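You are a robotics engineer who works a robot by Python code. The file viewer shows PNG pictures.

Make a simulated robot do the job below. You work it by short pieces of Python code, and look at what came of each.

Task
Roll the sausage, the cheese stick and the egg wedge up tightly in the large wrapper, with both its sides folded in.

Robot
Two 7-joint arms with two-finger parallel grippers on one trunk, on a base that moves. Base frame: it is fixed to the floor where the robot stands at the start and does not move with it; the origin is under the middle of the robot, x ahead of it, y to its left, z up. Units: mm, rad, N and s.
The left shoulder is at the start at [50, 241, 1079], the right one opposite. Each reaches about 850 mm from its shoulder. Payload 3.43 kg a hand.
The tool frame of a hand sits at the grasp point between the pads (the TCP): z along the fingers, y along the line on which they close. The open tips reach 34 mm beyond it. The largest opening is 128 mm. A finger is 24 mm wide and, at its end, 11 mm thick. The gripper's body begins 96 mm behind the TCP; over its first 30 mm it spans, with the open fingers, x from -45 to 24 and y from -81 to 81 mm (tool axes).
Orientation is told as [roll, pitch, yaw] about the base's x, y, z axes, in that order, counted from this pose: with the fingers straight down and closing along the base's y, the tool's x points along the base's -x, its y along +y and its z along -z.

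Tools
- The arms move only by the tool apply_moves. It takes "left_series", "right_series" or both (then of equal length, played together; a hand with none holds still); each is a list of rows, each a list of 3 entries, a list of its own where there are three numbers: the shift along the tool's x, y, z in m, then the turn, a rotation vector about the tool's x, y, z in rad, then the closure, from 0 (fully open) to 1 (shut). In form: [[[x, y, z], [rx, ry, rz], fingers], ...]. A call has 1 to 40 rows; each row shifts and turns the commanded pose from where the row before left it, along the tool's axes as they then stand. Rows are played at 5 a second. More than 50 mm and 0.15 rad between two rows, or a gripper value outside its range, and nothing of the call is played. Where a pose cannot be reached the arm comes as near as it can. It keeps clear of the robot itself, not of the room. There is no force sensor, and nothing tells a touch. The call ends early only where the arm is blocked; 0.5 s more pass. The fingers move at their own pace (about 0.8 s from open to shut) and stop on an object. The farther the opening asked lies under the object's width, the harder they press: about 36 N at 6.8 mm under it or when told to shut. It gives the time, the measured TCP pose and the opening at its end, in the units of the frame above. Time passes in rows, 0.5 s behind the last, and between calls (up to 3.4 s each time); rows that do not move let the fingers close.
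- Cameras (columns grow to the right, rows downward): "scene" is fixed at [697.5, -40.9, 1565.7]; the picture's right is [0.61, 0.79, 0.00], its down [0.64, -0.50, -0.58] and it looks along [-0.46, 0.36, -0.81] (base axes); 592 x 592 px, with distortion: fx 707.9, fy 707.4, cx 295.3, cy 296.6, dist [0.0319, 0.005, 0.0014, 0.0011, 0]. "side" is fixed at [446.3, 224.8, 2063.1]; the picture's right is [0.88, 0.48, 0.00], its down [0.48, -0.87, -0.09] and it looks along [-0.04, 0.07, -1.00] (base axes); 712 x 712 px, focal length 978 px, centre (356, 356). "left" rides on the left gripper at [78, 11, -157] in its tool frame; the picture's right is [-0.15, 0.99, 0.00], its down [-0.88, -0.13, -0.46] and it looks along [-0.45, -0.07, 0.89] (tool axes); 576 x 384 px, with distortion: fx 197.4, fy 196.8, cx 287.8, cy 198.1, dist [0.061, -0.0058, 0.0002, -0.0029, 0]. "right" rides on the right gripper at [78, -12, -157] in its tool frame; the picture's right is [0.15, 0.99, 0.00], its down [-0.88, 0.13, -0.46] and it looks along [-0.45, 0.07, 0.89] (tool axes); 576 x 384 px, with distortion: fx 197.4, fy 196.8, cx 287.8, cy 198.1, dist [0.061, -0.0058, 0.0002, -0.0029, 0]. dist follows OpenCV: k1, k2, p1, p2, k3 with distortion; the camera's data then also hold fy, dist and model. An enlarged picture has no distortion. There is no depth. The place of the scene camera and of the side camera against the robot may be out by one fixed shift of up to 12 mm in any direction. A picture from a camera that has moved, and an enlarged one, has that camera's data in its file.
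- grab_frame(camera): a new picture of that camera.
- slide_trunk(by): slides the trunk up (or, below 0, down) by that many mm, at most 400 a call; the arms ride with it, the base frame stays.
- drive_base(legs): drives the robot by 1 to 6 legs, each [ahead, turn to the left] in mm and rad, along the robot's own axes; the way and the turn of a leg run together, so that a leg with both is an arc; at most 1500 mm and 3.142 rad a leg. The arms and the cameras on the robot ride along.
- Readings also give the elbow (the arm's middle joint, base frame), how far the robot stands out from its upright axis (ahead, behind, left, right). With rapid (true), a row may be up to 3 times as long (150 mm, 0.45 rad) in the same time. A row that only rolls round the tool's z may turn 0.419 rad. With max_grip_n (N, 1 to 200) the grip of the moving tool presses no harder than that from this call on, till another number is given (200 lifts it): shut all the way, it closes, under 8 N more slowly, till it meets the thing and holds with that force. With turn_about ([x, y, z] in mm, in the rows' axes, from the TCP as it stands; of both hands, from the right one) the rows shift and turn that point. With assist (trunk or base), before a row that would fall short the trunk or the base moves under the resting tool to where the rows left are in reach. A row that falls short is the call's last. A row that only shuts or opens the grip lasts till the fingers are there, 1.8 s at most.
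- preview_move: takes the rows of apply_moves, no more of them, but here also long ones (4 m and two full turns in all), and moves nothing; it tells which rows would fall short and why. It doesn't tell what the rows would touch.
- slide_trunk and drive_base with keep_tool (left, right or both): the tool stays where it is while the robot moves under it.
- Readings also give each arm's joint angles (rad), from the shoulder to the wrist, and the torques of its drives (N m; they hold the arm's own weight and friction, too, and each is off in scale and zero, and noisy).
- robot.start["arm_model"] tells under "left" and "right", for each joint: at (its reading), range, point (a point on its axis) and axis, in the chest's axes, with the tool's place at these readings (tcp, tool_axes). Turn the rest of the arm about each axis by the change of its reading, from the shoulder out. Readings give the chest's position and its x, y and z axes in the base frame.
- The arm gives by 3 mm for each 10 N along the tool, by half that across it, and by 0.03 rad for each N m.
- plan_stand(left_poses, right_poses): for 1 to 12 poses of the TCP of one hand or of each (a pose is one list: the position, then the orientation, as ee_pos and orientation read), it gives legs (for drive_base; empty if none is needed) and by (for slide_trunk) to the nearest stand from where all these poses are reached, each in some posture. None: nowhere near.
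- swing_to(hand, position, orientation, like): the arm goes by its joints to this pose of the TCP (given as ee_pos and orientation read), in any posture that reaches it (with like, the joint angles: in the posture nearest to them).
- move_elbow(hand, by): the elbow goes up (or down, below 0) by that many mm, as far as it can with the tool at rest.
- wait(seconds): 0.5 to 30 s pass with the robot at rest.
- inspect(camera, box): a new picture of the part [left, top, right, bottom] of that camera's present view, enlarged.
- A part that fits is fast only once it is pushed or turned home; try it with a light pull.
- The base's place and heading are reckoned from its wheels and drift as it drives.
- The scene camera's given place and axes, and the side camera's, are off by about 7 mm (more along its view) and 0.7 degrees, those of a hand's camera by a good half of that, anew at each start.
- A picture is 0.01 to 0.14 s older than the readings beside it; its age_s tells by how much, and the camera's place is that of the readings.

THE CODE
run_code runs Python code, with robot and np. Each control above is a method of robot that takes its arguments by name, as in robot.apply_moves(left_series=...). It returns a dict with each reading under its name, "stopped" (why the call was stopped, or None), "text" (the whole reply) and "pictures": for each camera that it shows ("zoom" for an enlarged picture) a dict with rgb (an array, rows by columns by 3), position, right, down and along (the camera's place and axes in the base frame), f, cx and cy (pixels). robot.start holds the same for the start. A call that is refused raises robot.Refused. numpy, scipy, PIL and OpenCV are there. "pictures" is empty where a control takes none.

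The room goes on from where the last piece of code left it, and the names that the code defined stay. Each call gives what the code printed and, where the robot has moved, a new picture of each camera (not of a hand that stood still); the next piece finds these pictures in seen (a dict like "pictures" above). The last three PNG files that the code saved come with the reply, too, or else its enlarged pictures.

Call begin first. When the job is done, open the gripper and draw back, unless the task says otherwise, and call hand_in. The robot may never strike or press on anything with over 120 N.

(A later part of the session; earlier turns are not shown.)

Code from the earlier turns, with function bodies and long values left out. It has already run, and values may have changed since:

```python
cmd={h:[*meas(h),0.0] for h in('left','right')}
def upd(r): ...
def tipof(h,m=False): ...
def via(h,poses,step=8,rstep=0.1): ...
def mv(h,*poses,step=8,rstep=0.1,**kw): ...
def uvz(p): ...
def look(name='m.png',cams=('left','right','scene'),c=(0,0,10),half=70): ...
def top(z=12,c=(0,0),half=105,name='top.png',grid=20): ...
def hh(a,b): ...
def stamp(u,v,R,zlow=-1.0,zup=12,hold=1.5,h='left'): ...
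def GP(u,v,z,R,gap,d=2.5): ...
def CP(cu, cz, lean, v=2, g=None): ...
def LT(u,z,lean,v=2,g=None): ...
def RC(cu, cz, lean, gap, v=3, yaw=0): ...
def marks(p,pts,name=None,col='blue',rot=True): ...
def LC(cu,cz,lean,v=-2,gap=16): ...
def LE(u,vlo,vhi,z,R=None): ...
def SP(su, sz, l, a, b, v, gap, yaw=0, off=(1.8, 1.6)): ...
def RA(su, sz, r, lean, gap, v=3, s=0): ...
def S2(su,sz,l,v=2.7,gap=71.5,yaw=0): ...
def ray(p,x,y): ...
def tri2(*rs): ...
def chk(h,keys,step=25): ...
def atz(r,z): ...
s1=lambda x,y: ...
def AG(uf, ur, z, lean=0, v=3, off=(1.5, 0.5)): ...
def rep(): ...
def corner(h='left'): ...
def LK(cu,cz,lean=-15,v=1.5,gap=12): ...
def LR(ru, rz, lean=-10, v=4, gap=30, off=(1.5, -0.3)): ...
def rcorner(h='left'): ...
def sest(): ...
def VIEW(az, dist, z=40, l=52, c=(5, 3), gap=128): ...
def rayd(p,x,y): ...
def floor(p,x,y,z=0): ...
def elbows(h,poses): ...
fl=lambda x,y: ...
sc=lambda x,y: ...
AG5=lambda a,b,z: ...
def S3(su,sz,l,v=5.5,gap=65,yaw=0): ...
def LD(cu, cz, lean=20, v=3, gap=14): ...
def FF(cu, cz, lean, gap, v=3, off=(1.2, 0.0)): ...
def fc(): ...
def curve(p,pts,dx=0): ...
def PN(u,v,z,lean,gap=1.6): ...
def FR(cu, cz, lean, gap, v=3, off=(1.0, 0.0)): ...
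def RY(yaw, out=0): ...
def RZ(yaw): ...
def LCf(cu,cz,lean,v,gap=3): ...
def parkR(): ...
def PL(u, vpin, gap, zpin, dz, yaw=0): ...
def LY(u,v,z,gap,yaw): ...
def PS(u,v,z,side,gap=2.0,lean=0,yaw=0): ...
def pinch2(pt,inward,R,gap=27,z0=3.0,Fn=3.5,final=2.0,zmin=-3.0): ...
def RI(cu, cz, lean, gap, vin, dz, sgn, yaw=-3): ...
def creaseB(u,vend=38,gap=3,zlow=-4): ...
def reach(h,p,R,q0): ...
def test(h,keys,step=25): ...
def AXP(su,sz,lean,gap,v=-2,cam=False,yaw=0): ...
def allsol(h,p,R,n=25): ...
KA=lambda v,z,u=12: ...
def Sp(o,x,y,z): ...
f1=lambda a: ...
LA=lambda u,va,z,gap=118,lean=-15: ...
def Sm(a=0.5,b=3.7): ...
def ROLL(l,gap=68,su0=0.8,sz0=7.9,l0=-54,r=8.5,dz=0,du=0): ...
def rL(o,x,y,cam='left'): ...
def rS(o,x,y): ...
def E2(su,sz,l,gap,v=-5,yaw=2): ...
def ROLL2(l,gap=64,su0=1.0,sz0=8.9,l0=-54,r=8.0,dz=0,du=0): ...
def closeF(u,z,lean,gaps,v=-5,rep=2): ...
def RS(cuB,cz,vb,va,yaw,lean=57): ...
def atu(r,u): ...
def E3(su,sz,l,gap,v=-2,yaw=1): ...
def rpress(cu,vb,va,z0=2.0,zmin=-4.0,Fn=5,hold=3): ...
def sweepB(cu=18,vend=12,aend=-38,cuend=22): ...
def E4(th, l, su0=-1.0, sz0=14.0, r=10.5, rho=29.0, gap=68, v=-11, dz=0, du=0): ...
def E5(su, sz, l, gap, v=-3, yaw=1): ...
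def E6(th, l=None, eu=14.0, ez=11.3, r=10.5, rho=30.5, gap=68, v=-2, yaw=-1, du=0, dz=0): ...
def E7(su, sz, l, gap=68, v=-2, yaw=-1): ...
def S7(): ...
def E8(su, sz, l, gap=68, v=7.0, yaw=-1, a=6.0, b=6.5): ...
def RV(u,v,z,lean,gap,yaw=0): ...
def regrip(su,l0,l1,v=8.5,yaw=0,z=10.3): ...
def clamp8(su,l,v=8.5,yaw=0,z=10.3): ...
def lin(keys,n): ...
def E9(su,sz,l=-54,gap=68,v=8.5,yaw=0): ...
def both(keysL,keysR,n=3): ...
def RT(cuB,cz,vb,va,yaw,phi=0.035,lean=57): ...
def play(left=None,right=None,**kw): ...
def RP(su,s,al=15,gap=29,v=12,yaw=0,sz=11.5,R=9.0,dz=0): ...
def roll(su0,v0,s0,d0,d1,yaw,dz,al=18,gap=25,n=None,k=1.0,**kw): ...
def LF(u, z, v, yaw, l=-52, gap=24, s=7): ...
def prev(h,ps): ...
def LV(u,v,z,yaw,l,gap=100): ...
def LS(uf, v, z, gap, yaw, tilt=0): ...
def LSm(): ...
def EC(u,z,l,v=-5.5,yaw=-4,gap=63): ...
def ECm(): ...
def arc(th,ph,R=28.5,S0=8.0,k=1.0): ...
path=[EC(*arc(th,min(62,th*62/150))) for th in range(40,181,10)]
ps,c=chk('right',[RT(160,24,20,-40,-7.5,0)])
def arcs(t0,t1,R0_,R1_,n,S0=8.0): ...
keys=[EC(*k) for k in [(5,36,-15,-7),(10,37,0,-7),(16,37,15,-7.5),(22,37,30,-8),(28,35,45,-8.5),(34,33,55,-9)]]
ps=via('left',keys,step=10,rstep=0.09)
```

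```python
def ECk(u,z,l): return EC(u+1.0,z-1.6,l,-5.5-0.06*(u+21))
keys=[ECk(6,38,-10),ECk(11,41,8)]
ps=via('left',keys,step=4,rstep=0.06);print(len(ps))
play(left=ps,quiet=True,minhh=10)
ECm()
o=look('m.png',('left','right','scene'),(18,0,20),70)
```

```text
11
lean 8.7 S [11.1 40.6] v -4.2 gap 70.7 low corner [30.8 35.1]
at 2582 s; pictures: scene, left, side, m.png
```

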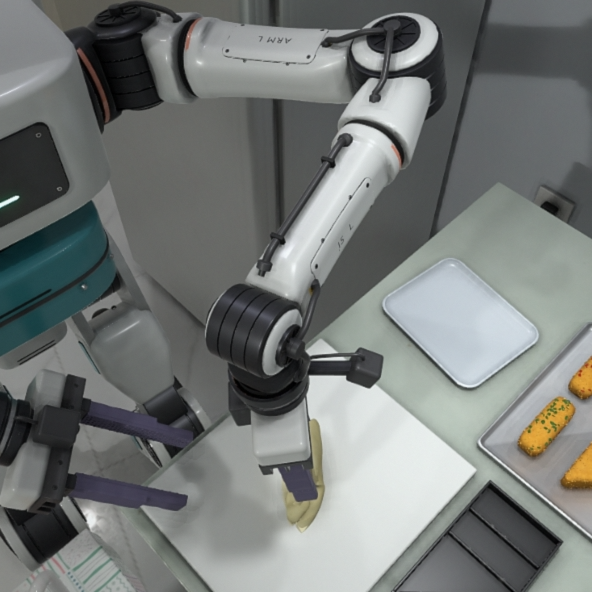

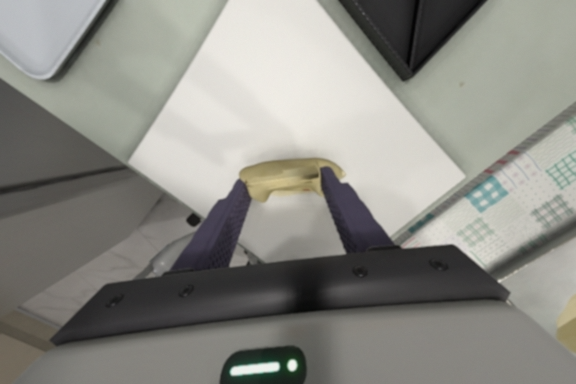

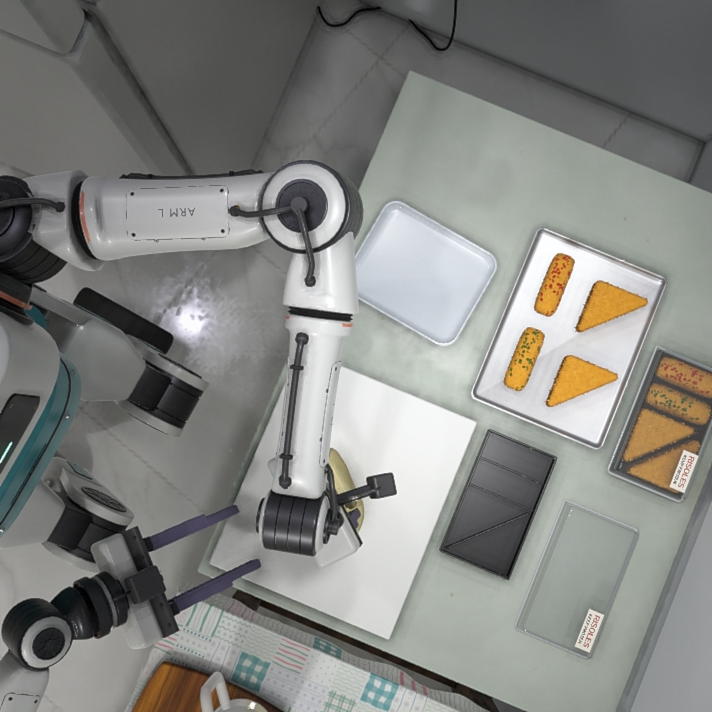

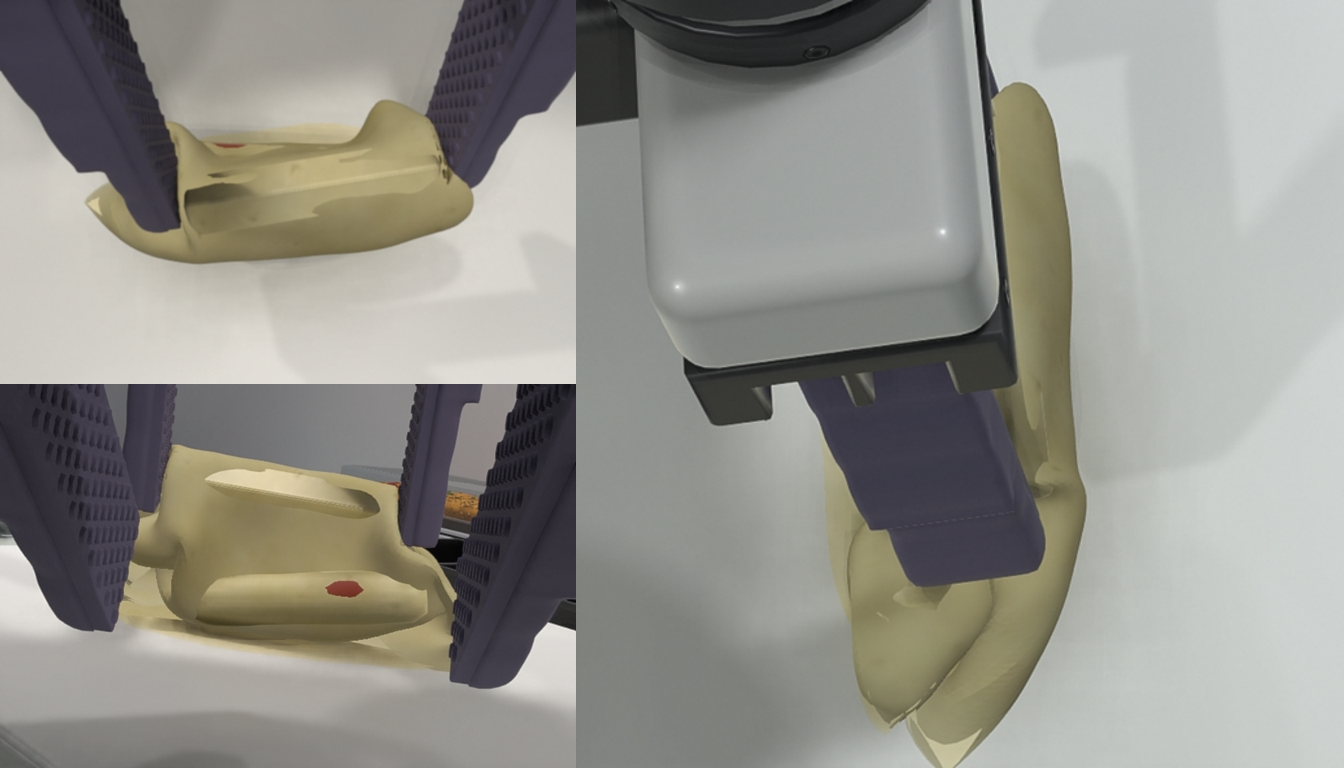

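```python
print('red',tri2(rL(o,230,146),rL(o,344,589,'right')))
print('tail R',atz(rL(o,300,654,'right'),0.5),atz(rL(o,200,642,'right'),0.5),atz(rL(o,400,665,'right'),0.5))
print('tail L',atz(rL(o,260,124),0.5),atz(rL(o,330,125),0.5))
print('B corner',tri2(rL(o,87,202),rS(o,948,768)))
print('cheese B', atz(rL(o,187,195),46),atz(rL(o,190,236),40),'A',atz(rL(o,443,160),44))
print('rear wall',atz(rL(o,300,256),22),atz(rS(o,1073,300),22),atz(rS(o,1073,300),30))
print('tail S',atz(rS(o,824,450),0.5))
o2=look('m.png',('left','right'),(18,0,20),50)
```

```text
red (array([35.1, 15.4, 19.8]), [1.3, 1.3])
tail R [40.3  6.   0.5] [ 39.5 -22.9   0.5] [39.8 35.3  0.5]
tail L [46.3  3.1  0.5] [ 41.1 -20.2   0.5]
B corner (array([30.4, 63. ,  3.7]), [0.1, 0.1])
cheese B [16.1 27.2 46. ] [ 6.3 28.8 40. ] A [ 12.1 -42.6  44. ]
rear wall [-2.7  0.  22. ] [ -4.5 -12.9  22. ] [-3.7 -9.6 30. ]
tail S [44.   0.6  0.5]
at 2582 s; pictures: m.png
```

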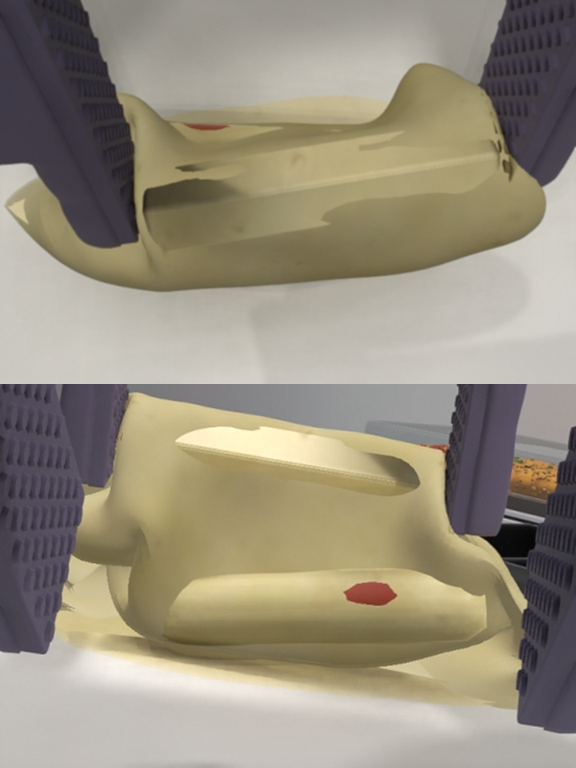

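```python
keys=[ECk(6,42.5,14),ECk(4,43,22)]
ps=via('left',keys,step=2,rstep=0.04);print(len(ps),[round(hh(tuple(cmd['right']),p)) for p in ps])
play(left=ps,quiet=True,minhh=10)
ECm()
o=look('m.png',('left','right','scene'),(15,0,20),62)
top(12,(15,0),80,'top.png',20)
```

```text
7 [62, 58, 53, 47, 42, 38, 35]
lean 22.4 S [ 3.5 42.1] v -5.6 gap 70.7 low corner [21.3 32. ]
at 2584 s; pictures: scene, left, side, m.png, top.png
```

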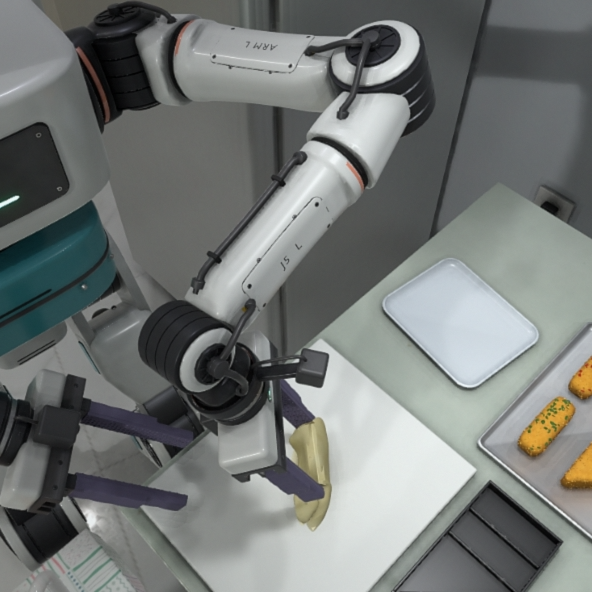

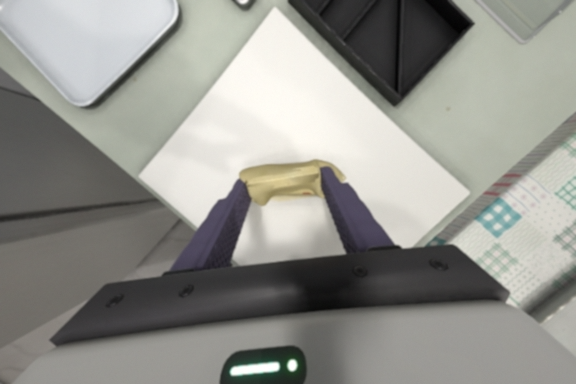

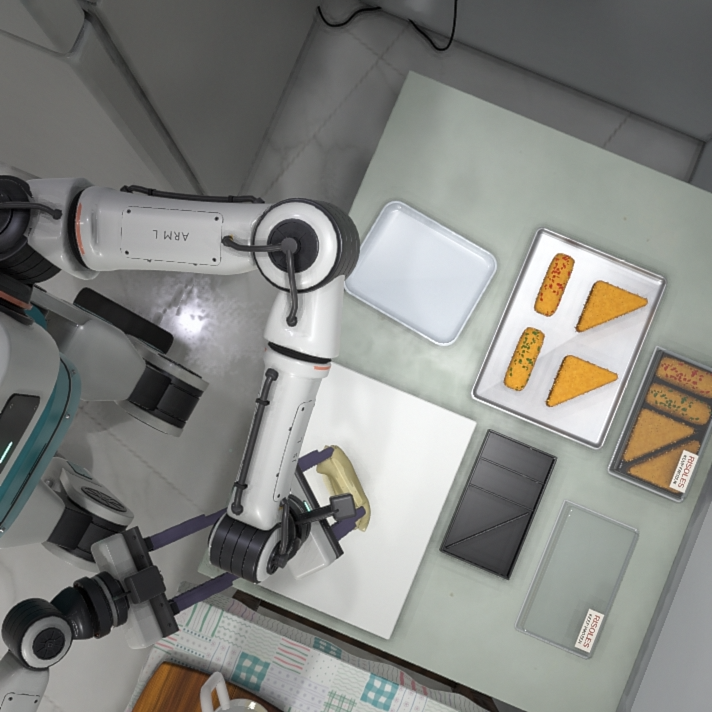

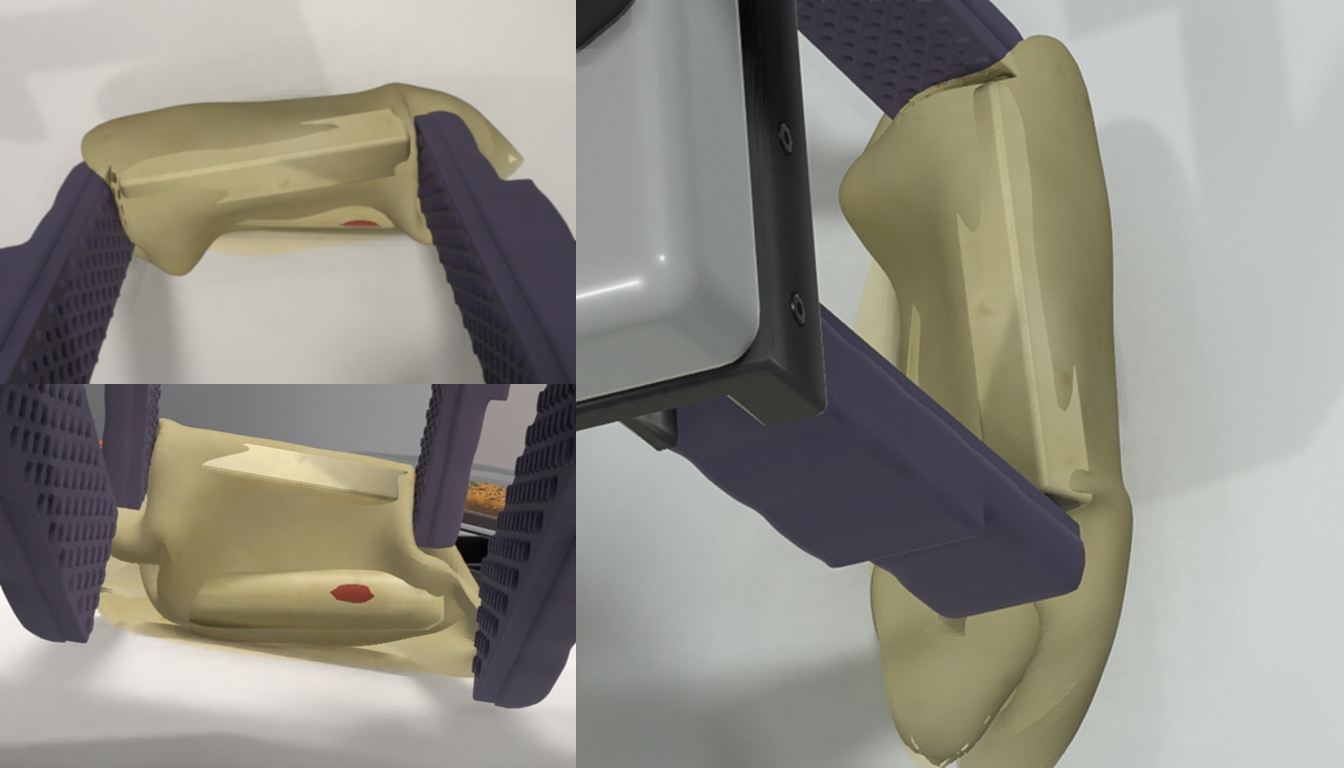

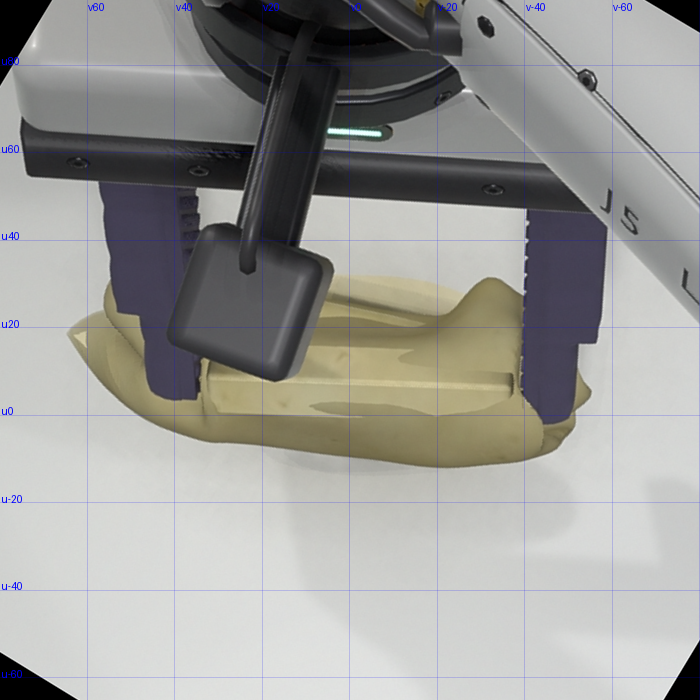

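```python
keys=[ECk(-3,39,0),ECk(-11,34,-20),ECk(-18,27,-38)]
ps=via('left',keys,step=4,rstep=0.07);print(len(ps),prev('left',ps))
play(left=ps,quiet=True,minhh=10)
ECm()
o=look('m.png',('left','right','scene'),(8,0,14),66)
top(12,(8,0),80,'top.png',10)
```

```text
16 every row is in reach
lean -37.2 S [-18.1  26.5] v -4.6 gap 70.7 low corner [-19.5  22.3]
at 2587 s; pictures: scene, left, side, m.png, top.png
```

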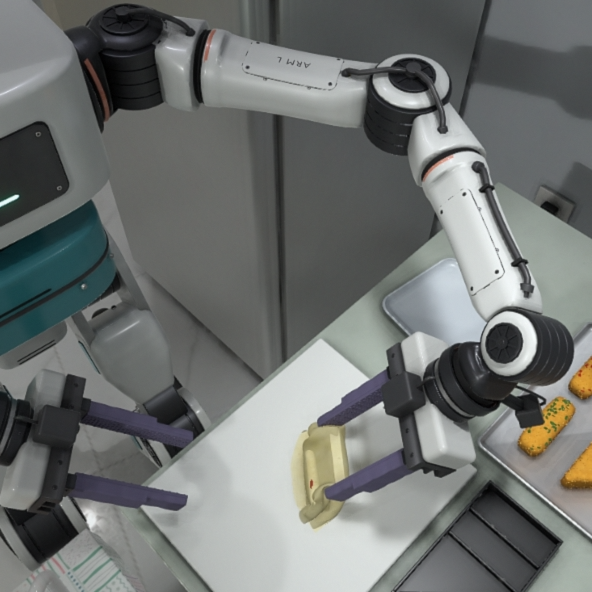

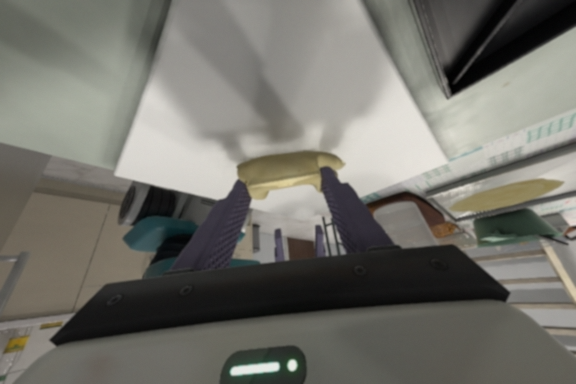

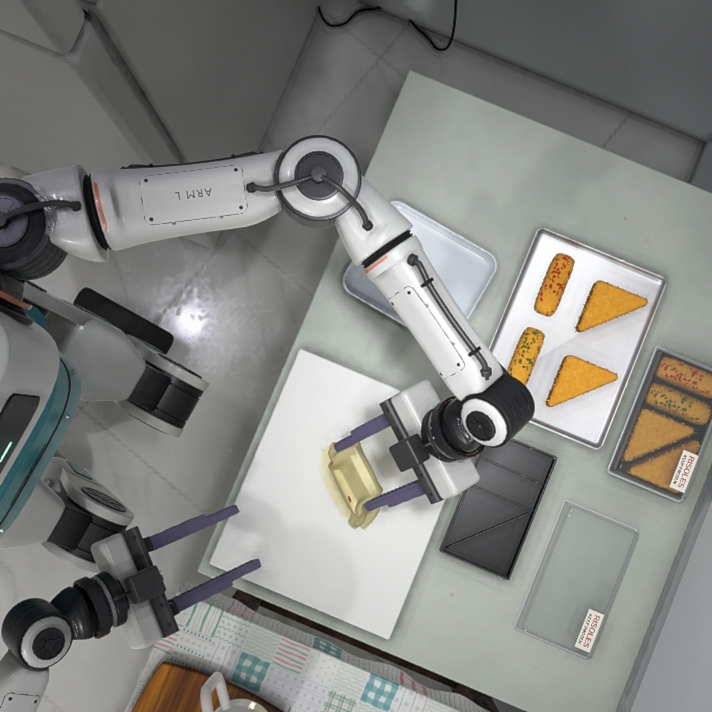

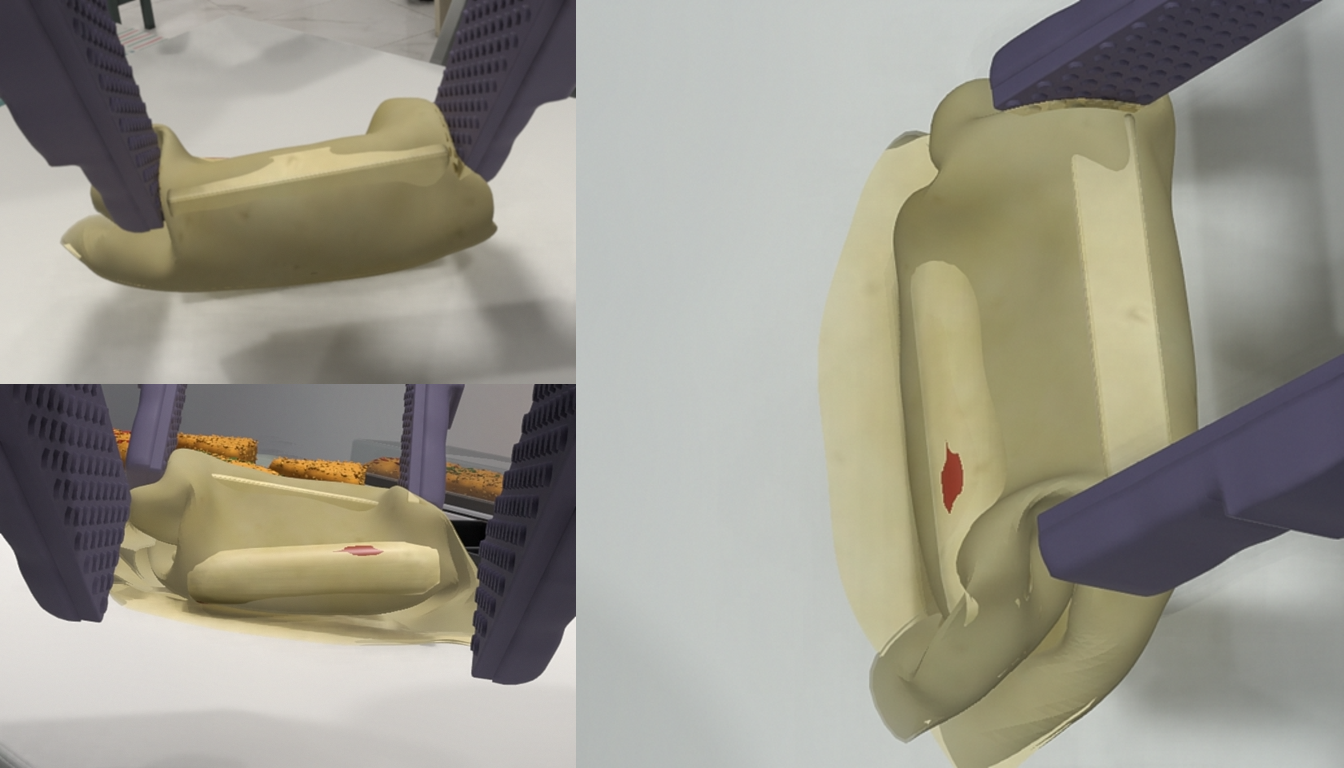

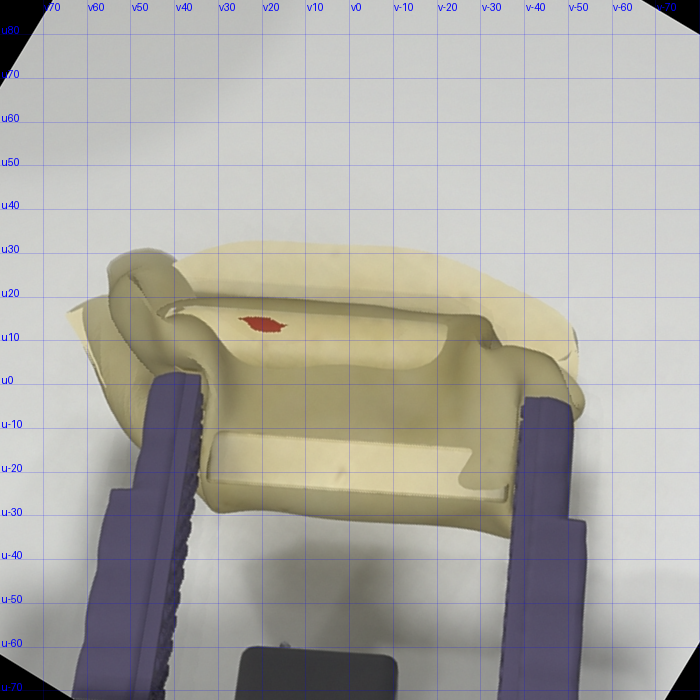

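```python
ps=via('left',[ECk(-25,20,-46)],step=3,rstep=0.05);print(prev('left',ps))
play(left=ps,quiet=True,minhh=10);ECm()
ps,c=chk('right',[RT(70,16,16,-12,-4,0.005),RT(36,7,16,-12,-4,0.005)],step=12);print(c);assert c[0]>15 and c[2]>15 and c[1]>5
play(right=ps,quiet=True)
o=look('m.png',('left','right','scene'),(4,0,10),66)
top(6,(8,0),80,'top.png',10)
```

```text
every row is in reach
lean -45.3 S [-25.   21.4] v -3.5 gap 70.7 low corner [-25.8  17. ]
(43, 30, 27, 24)
at 2591 s; pictures: scene, right, left, side, m.png, top.png
```

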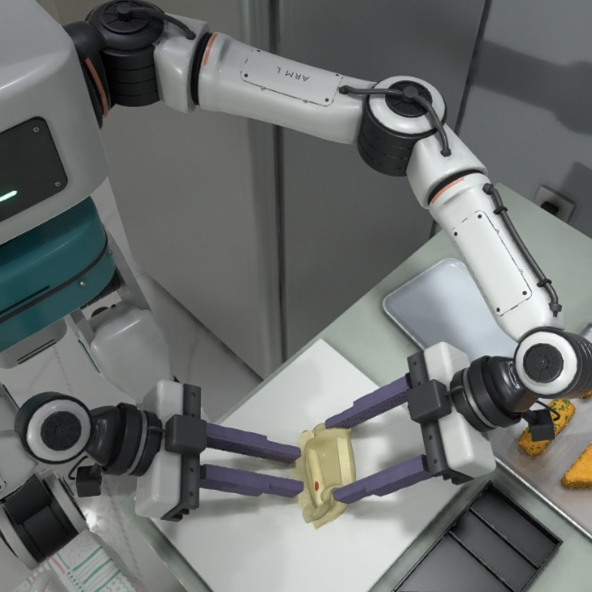

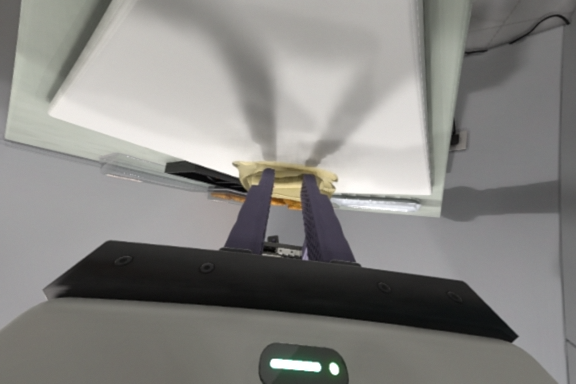

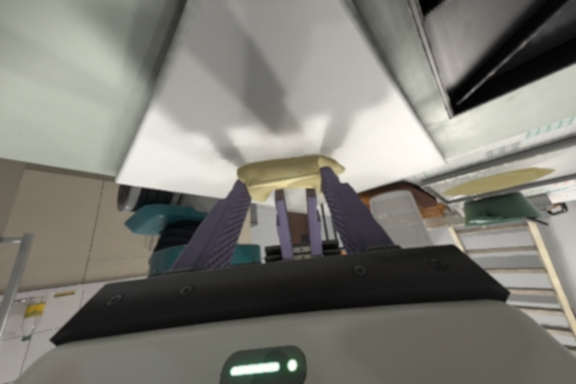

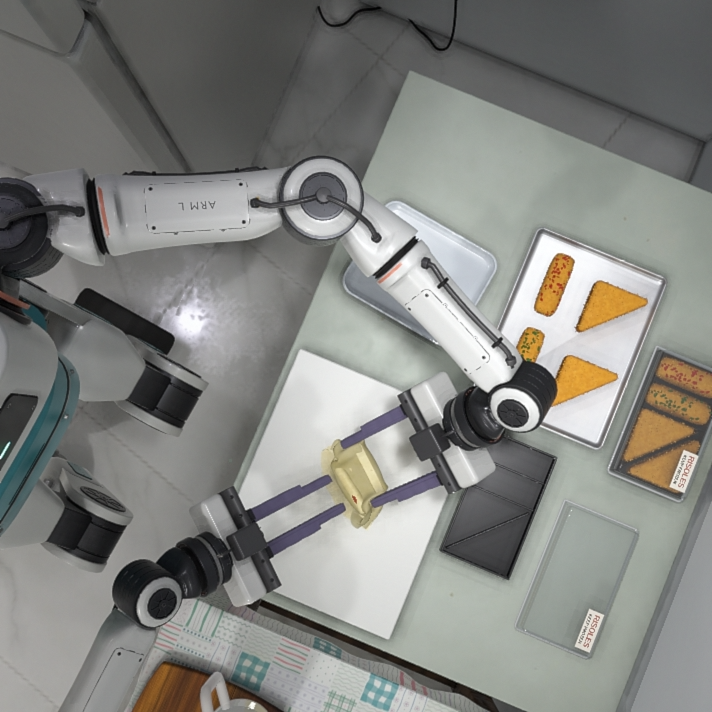

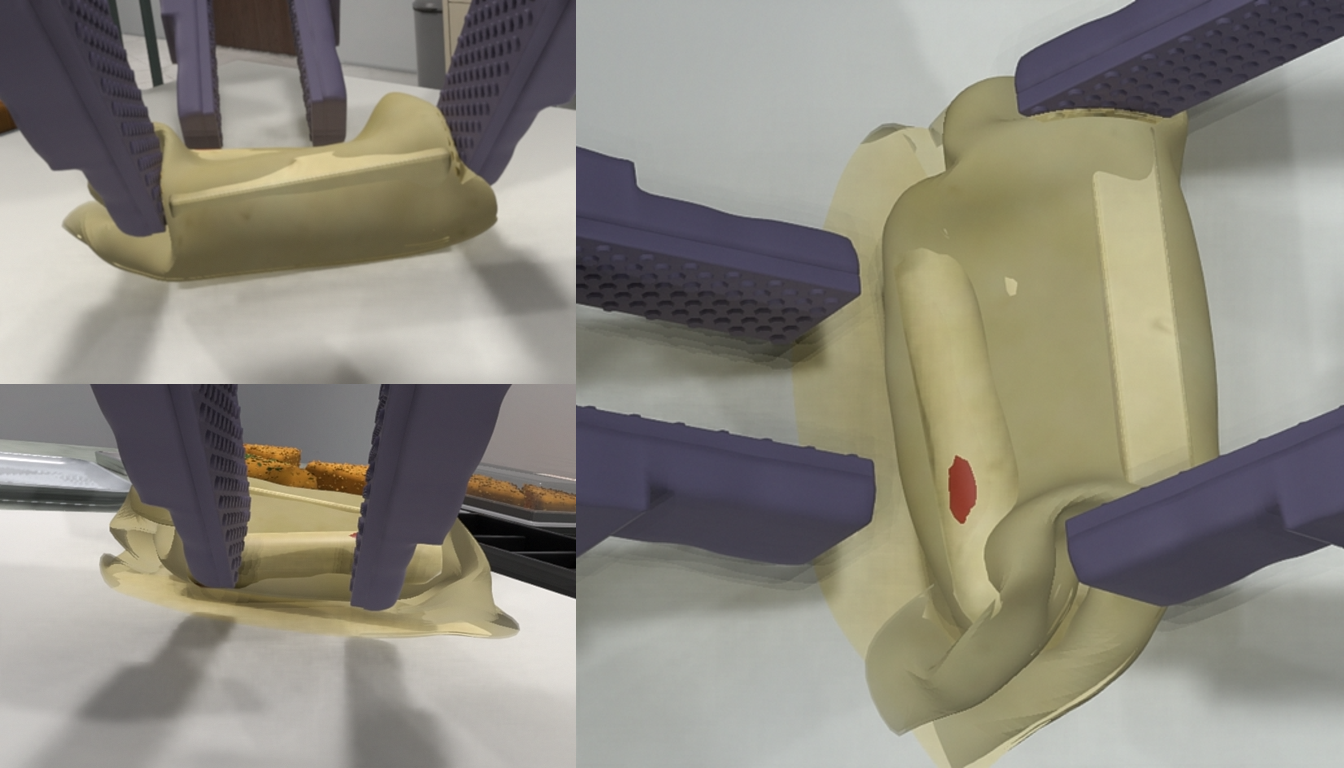

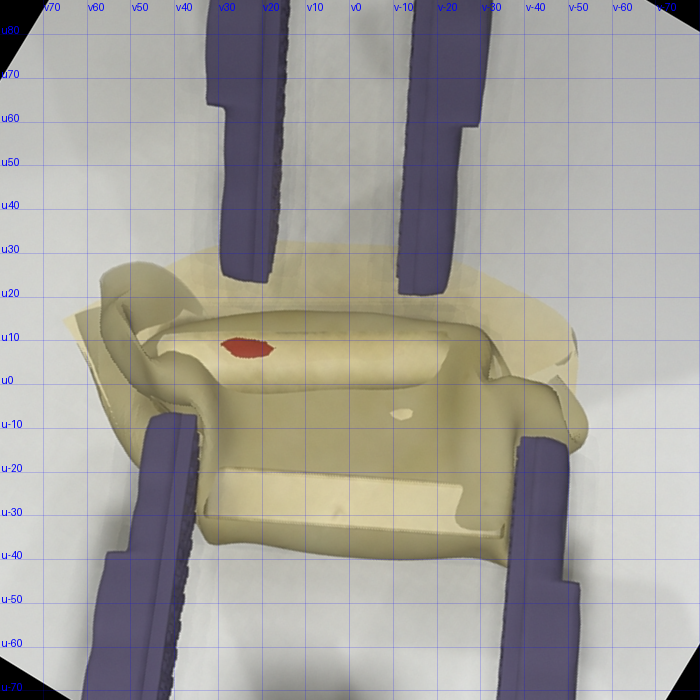

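```python
ps,c=chk('right',[RT(27.5,3,16,-12,-4,0.005),RT(27,-3.5,16,-12,-4,0.005)],step=3);print(c)
play(right=ps,quiet=True)
ps,c=chk('right',[RT(34.5,-3.5,16,-12,-4,0.005)],step=2);print(c)
play(right=ps,quiet=True)
ECm();print(uvz(tipof('right')).round(1))
o=look('m.png',('left','right','scene'),(4,0,10),66)
top(6,(8,0),80,'top.png',10)
```

```text
(39, 22, 52, 13)
(40, 26, 52, 13)
lean -45.2 S [-26.8  18.5] v -1.9 gap 70.7 low corner [-27.6  14.1]
[26.6  1.9  6.5]
at 2594 s; pictures: scene, right, side, m.png, top.png
```

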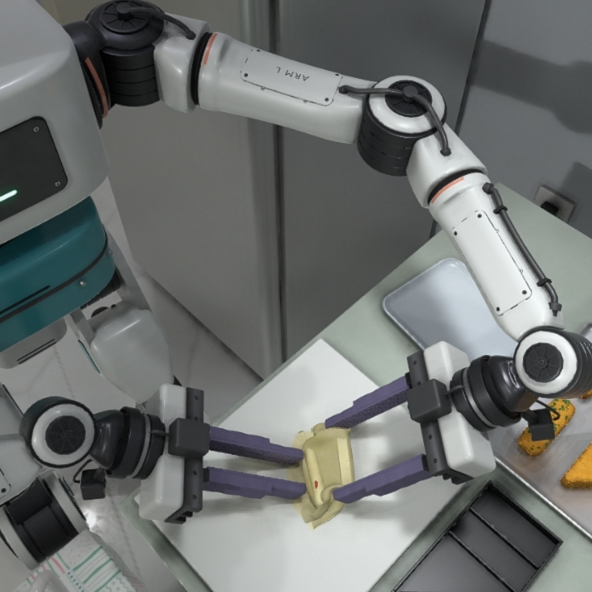

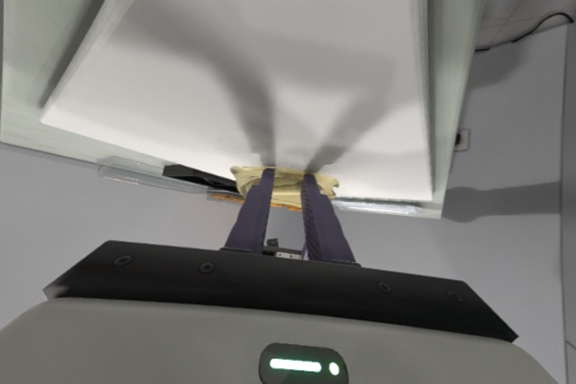

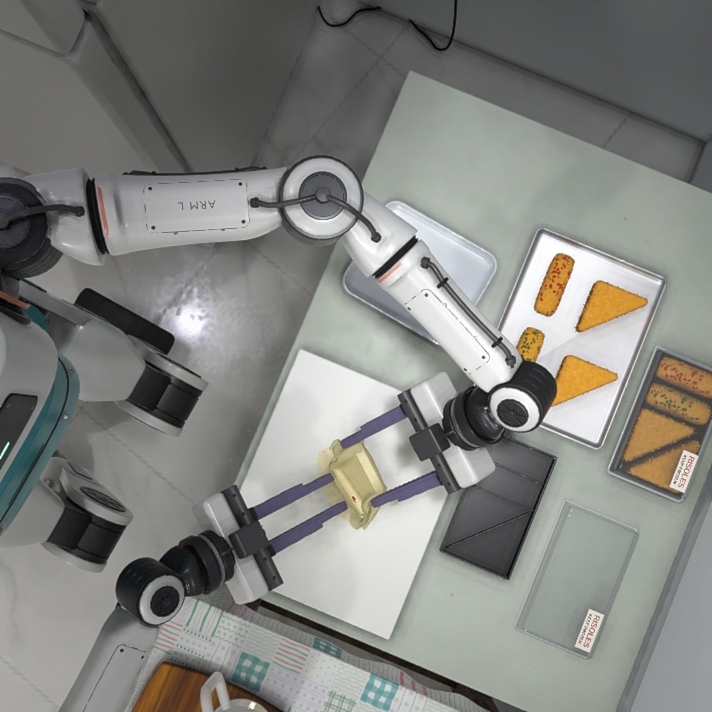

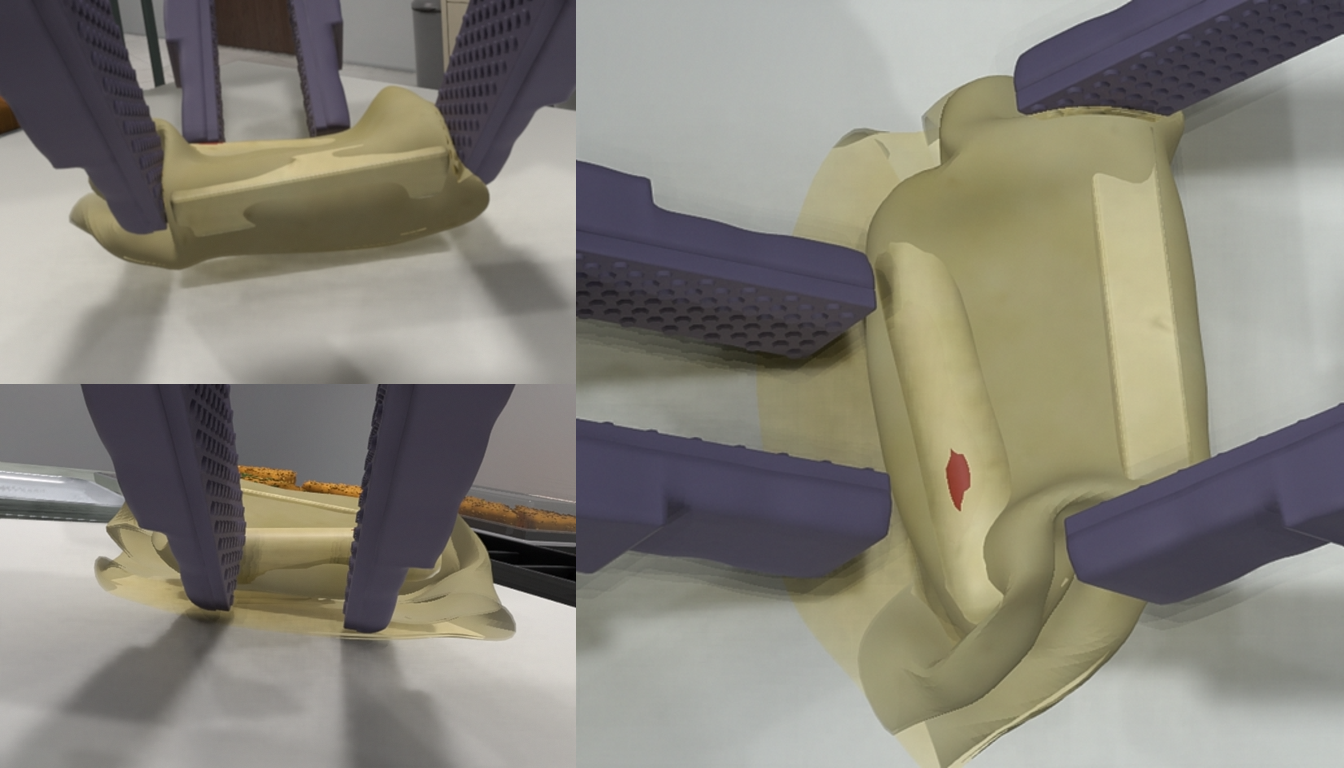

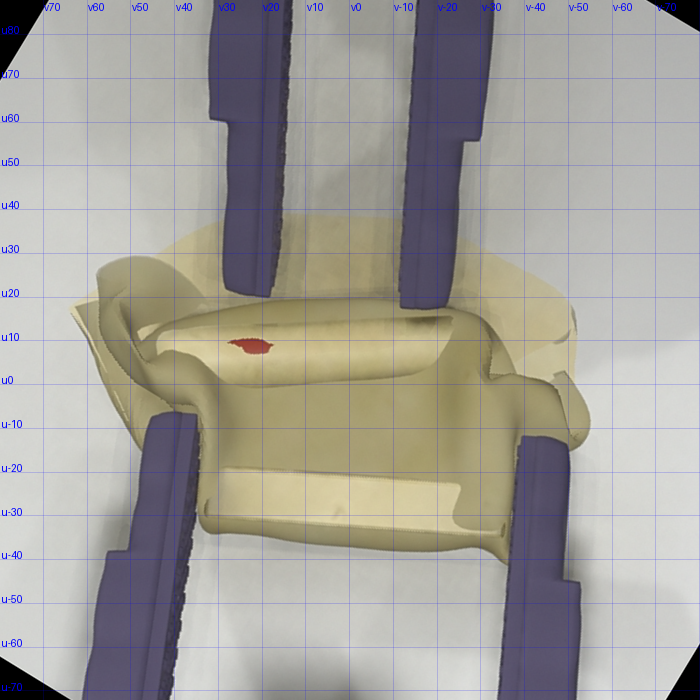

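```python
mv('left',EC(-26,10.8,-50,-5.2),step=2,quiet=True);upd(robot.wait(seconds=0.6));ECm()
for g in (76,82,90,96):
    mv('left',EC(-26,10.8,-50,-5.2+(g-71)/2,gap=g),quiet=True);upd(robot.wait(seconds=0.6))
ECm()
o=look('m1.png',('left','right','scene'),(-4,5,10),66)
mv('left',EC(-25.5,10.8,-50,-5.2+12.5+8,gap=96),step=1.5,quiet=True);upd(robot.wait(seconds=0.6));ECm()
o=look('m.png',('left','right','scene'),(-4,5,10),66)
top(8,(0,5),80,'top.png',10)
```

```text
lean -49.2 S [-26.8  12.9] v -3.5 gap 70.7 low corner [-27.4   8.5]
lean -49.1 S [-27.2  12.1] v 8.7 gap 96.1 low corner [-27.8   7.7]
lean -49.1 S [-26.6  12. ] v 17.5 gap 96.2 low corner [-27.1   7.6]
at 2604 s; pictures: scene, left, side, m1.png, m.png, top.png
```

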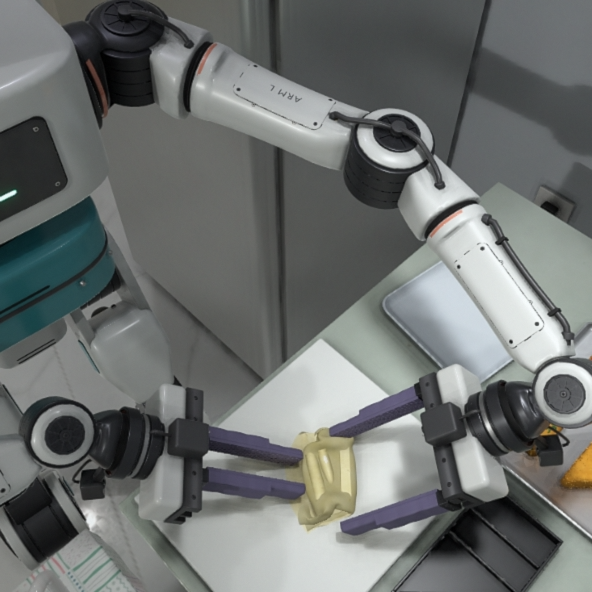

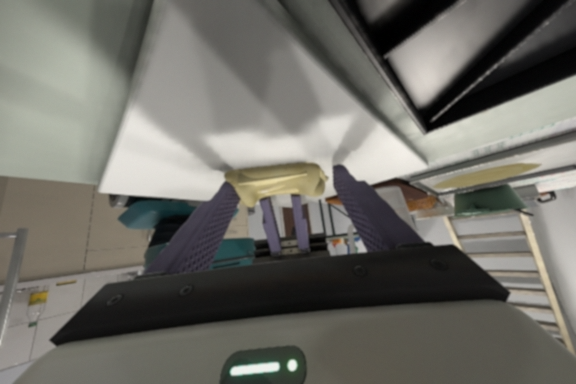

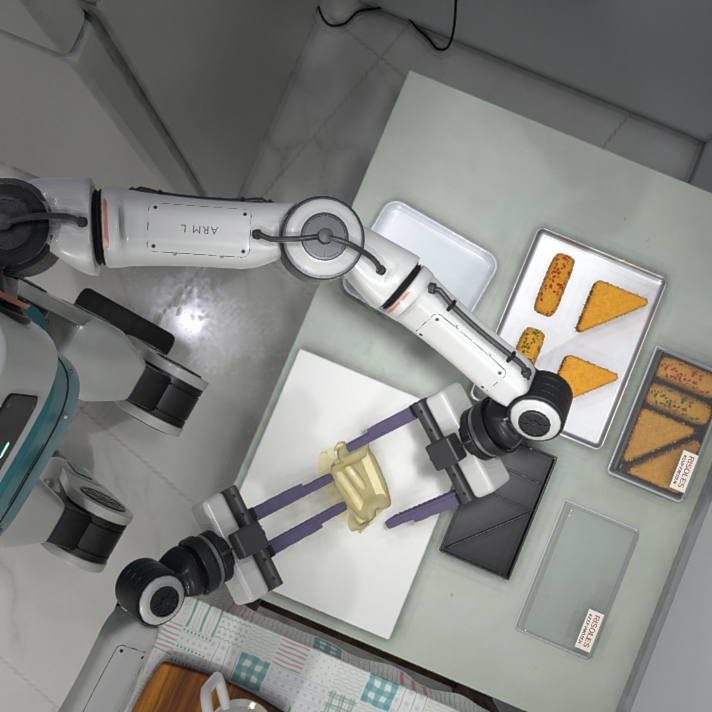

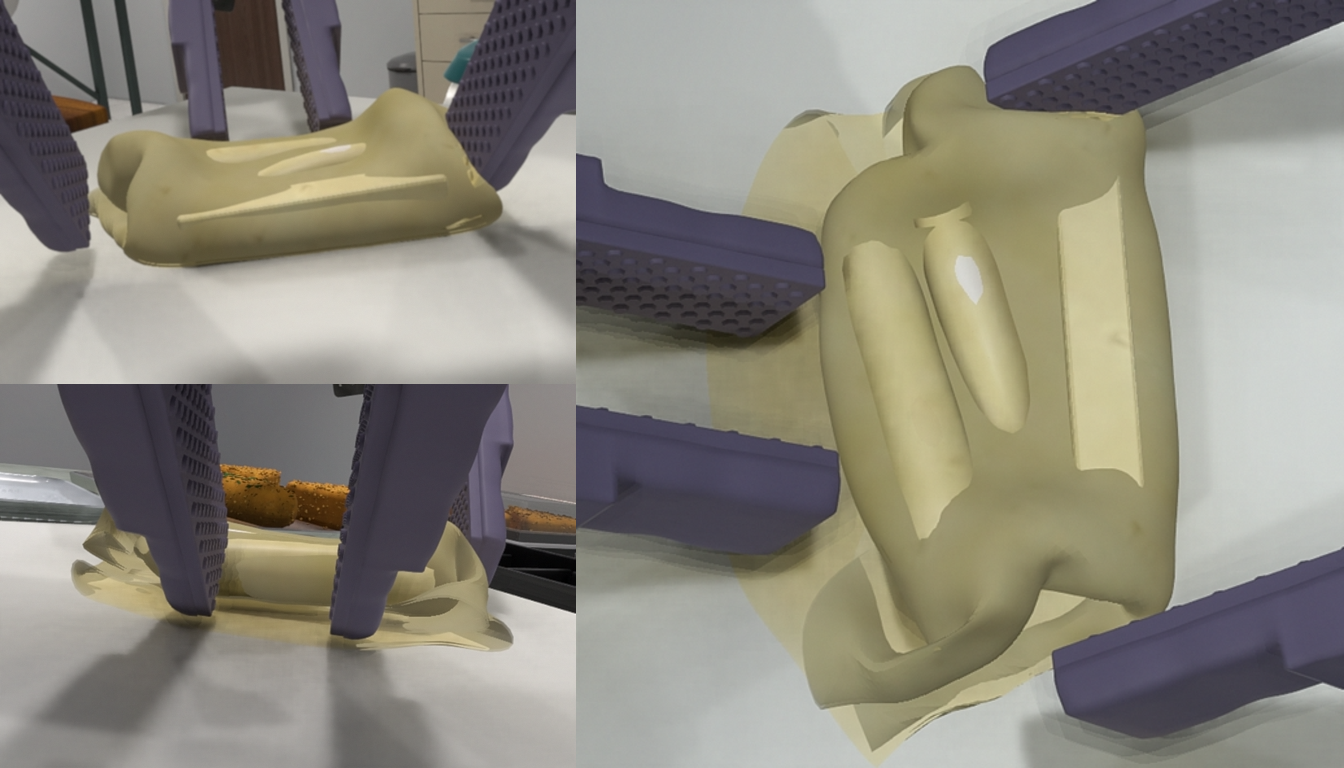

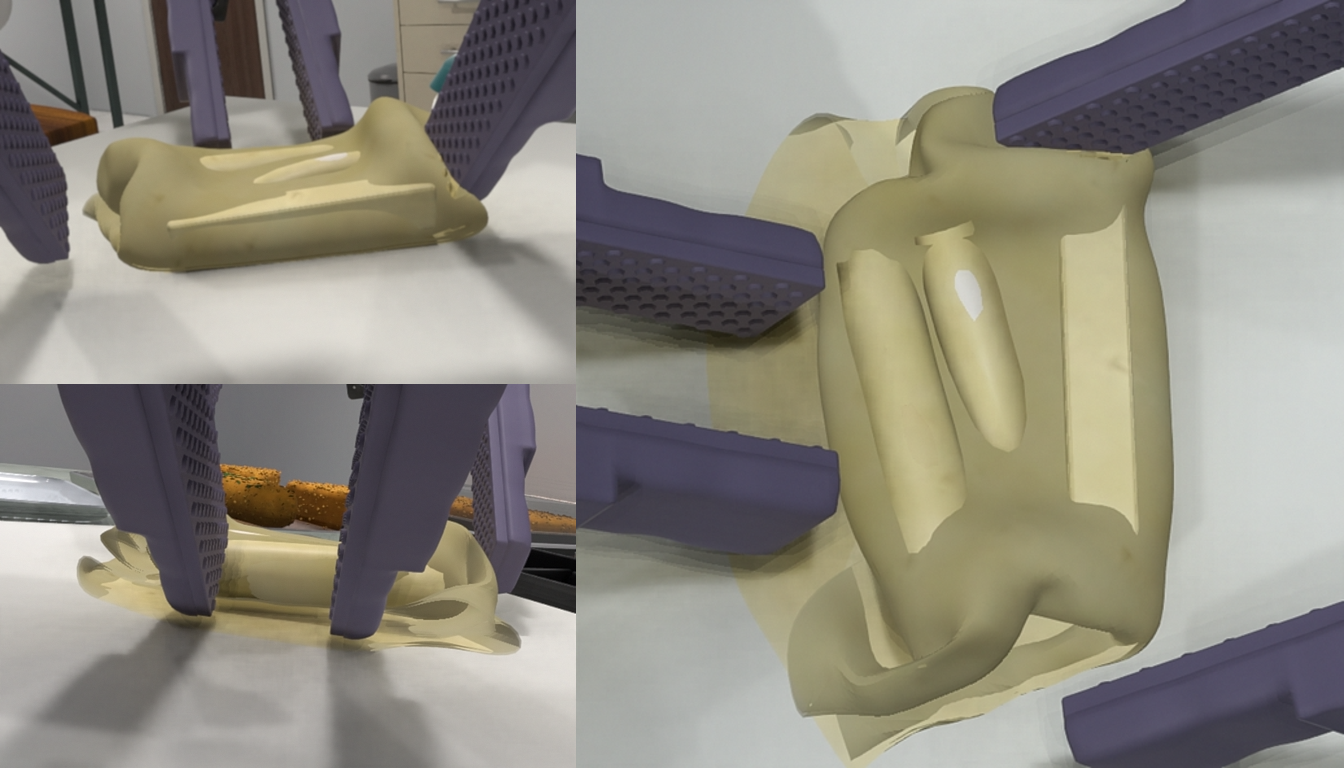

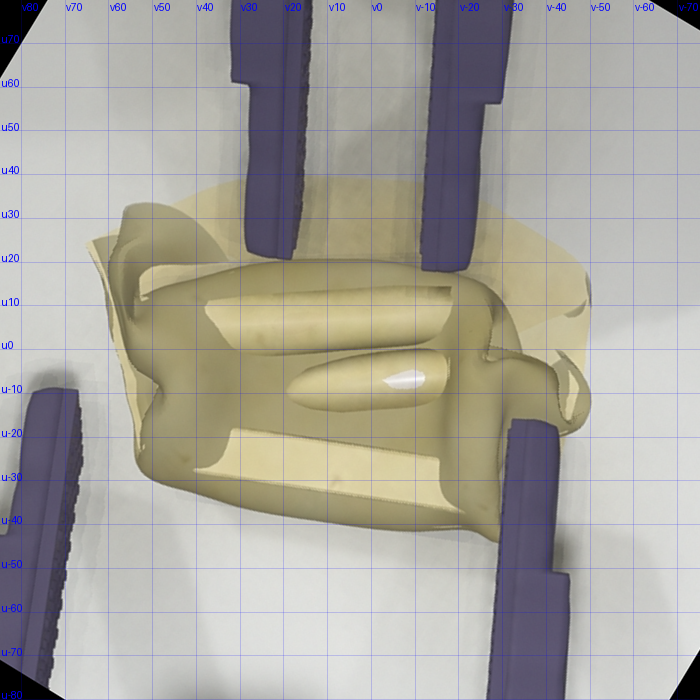

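```python
mv('left',EC(-26.5,12,-50,8,gap=110),step=2,quiet=True);upd(robot.wait(seconds=0.6))
mv('left',EC(-30,40,-48,6,gap=122),step=4,quiet=True);upd(robot.wait(seconds=0.6));ECm()
o=look('m.png',('left','right','scene'),(-4,8,10),66)
top(8,(0,8),75,'top.png',10)
o2=look('m2.png',('left','right','scene'),(8,48,10),32)
```

```text
lean -47.3 S [-31.4  42. ] v 7.4 gap 121.5 low corner [-32.1  37.6]
at 2609 s; pictures: scene, left, side, m.png, top.png, m2.png
```

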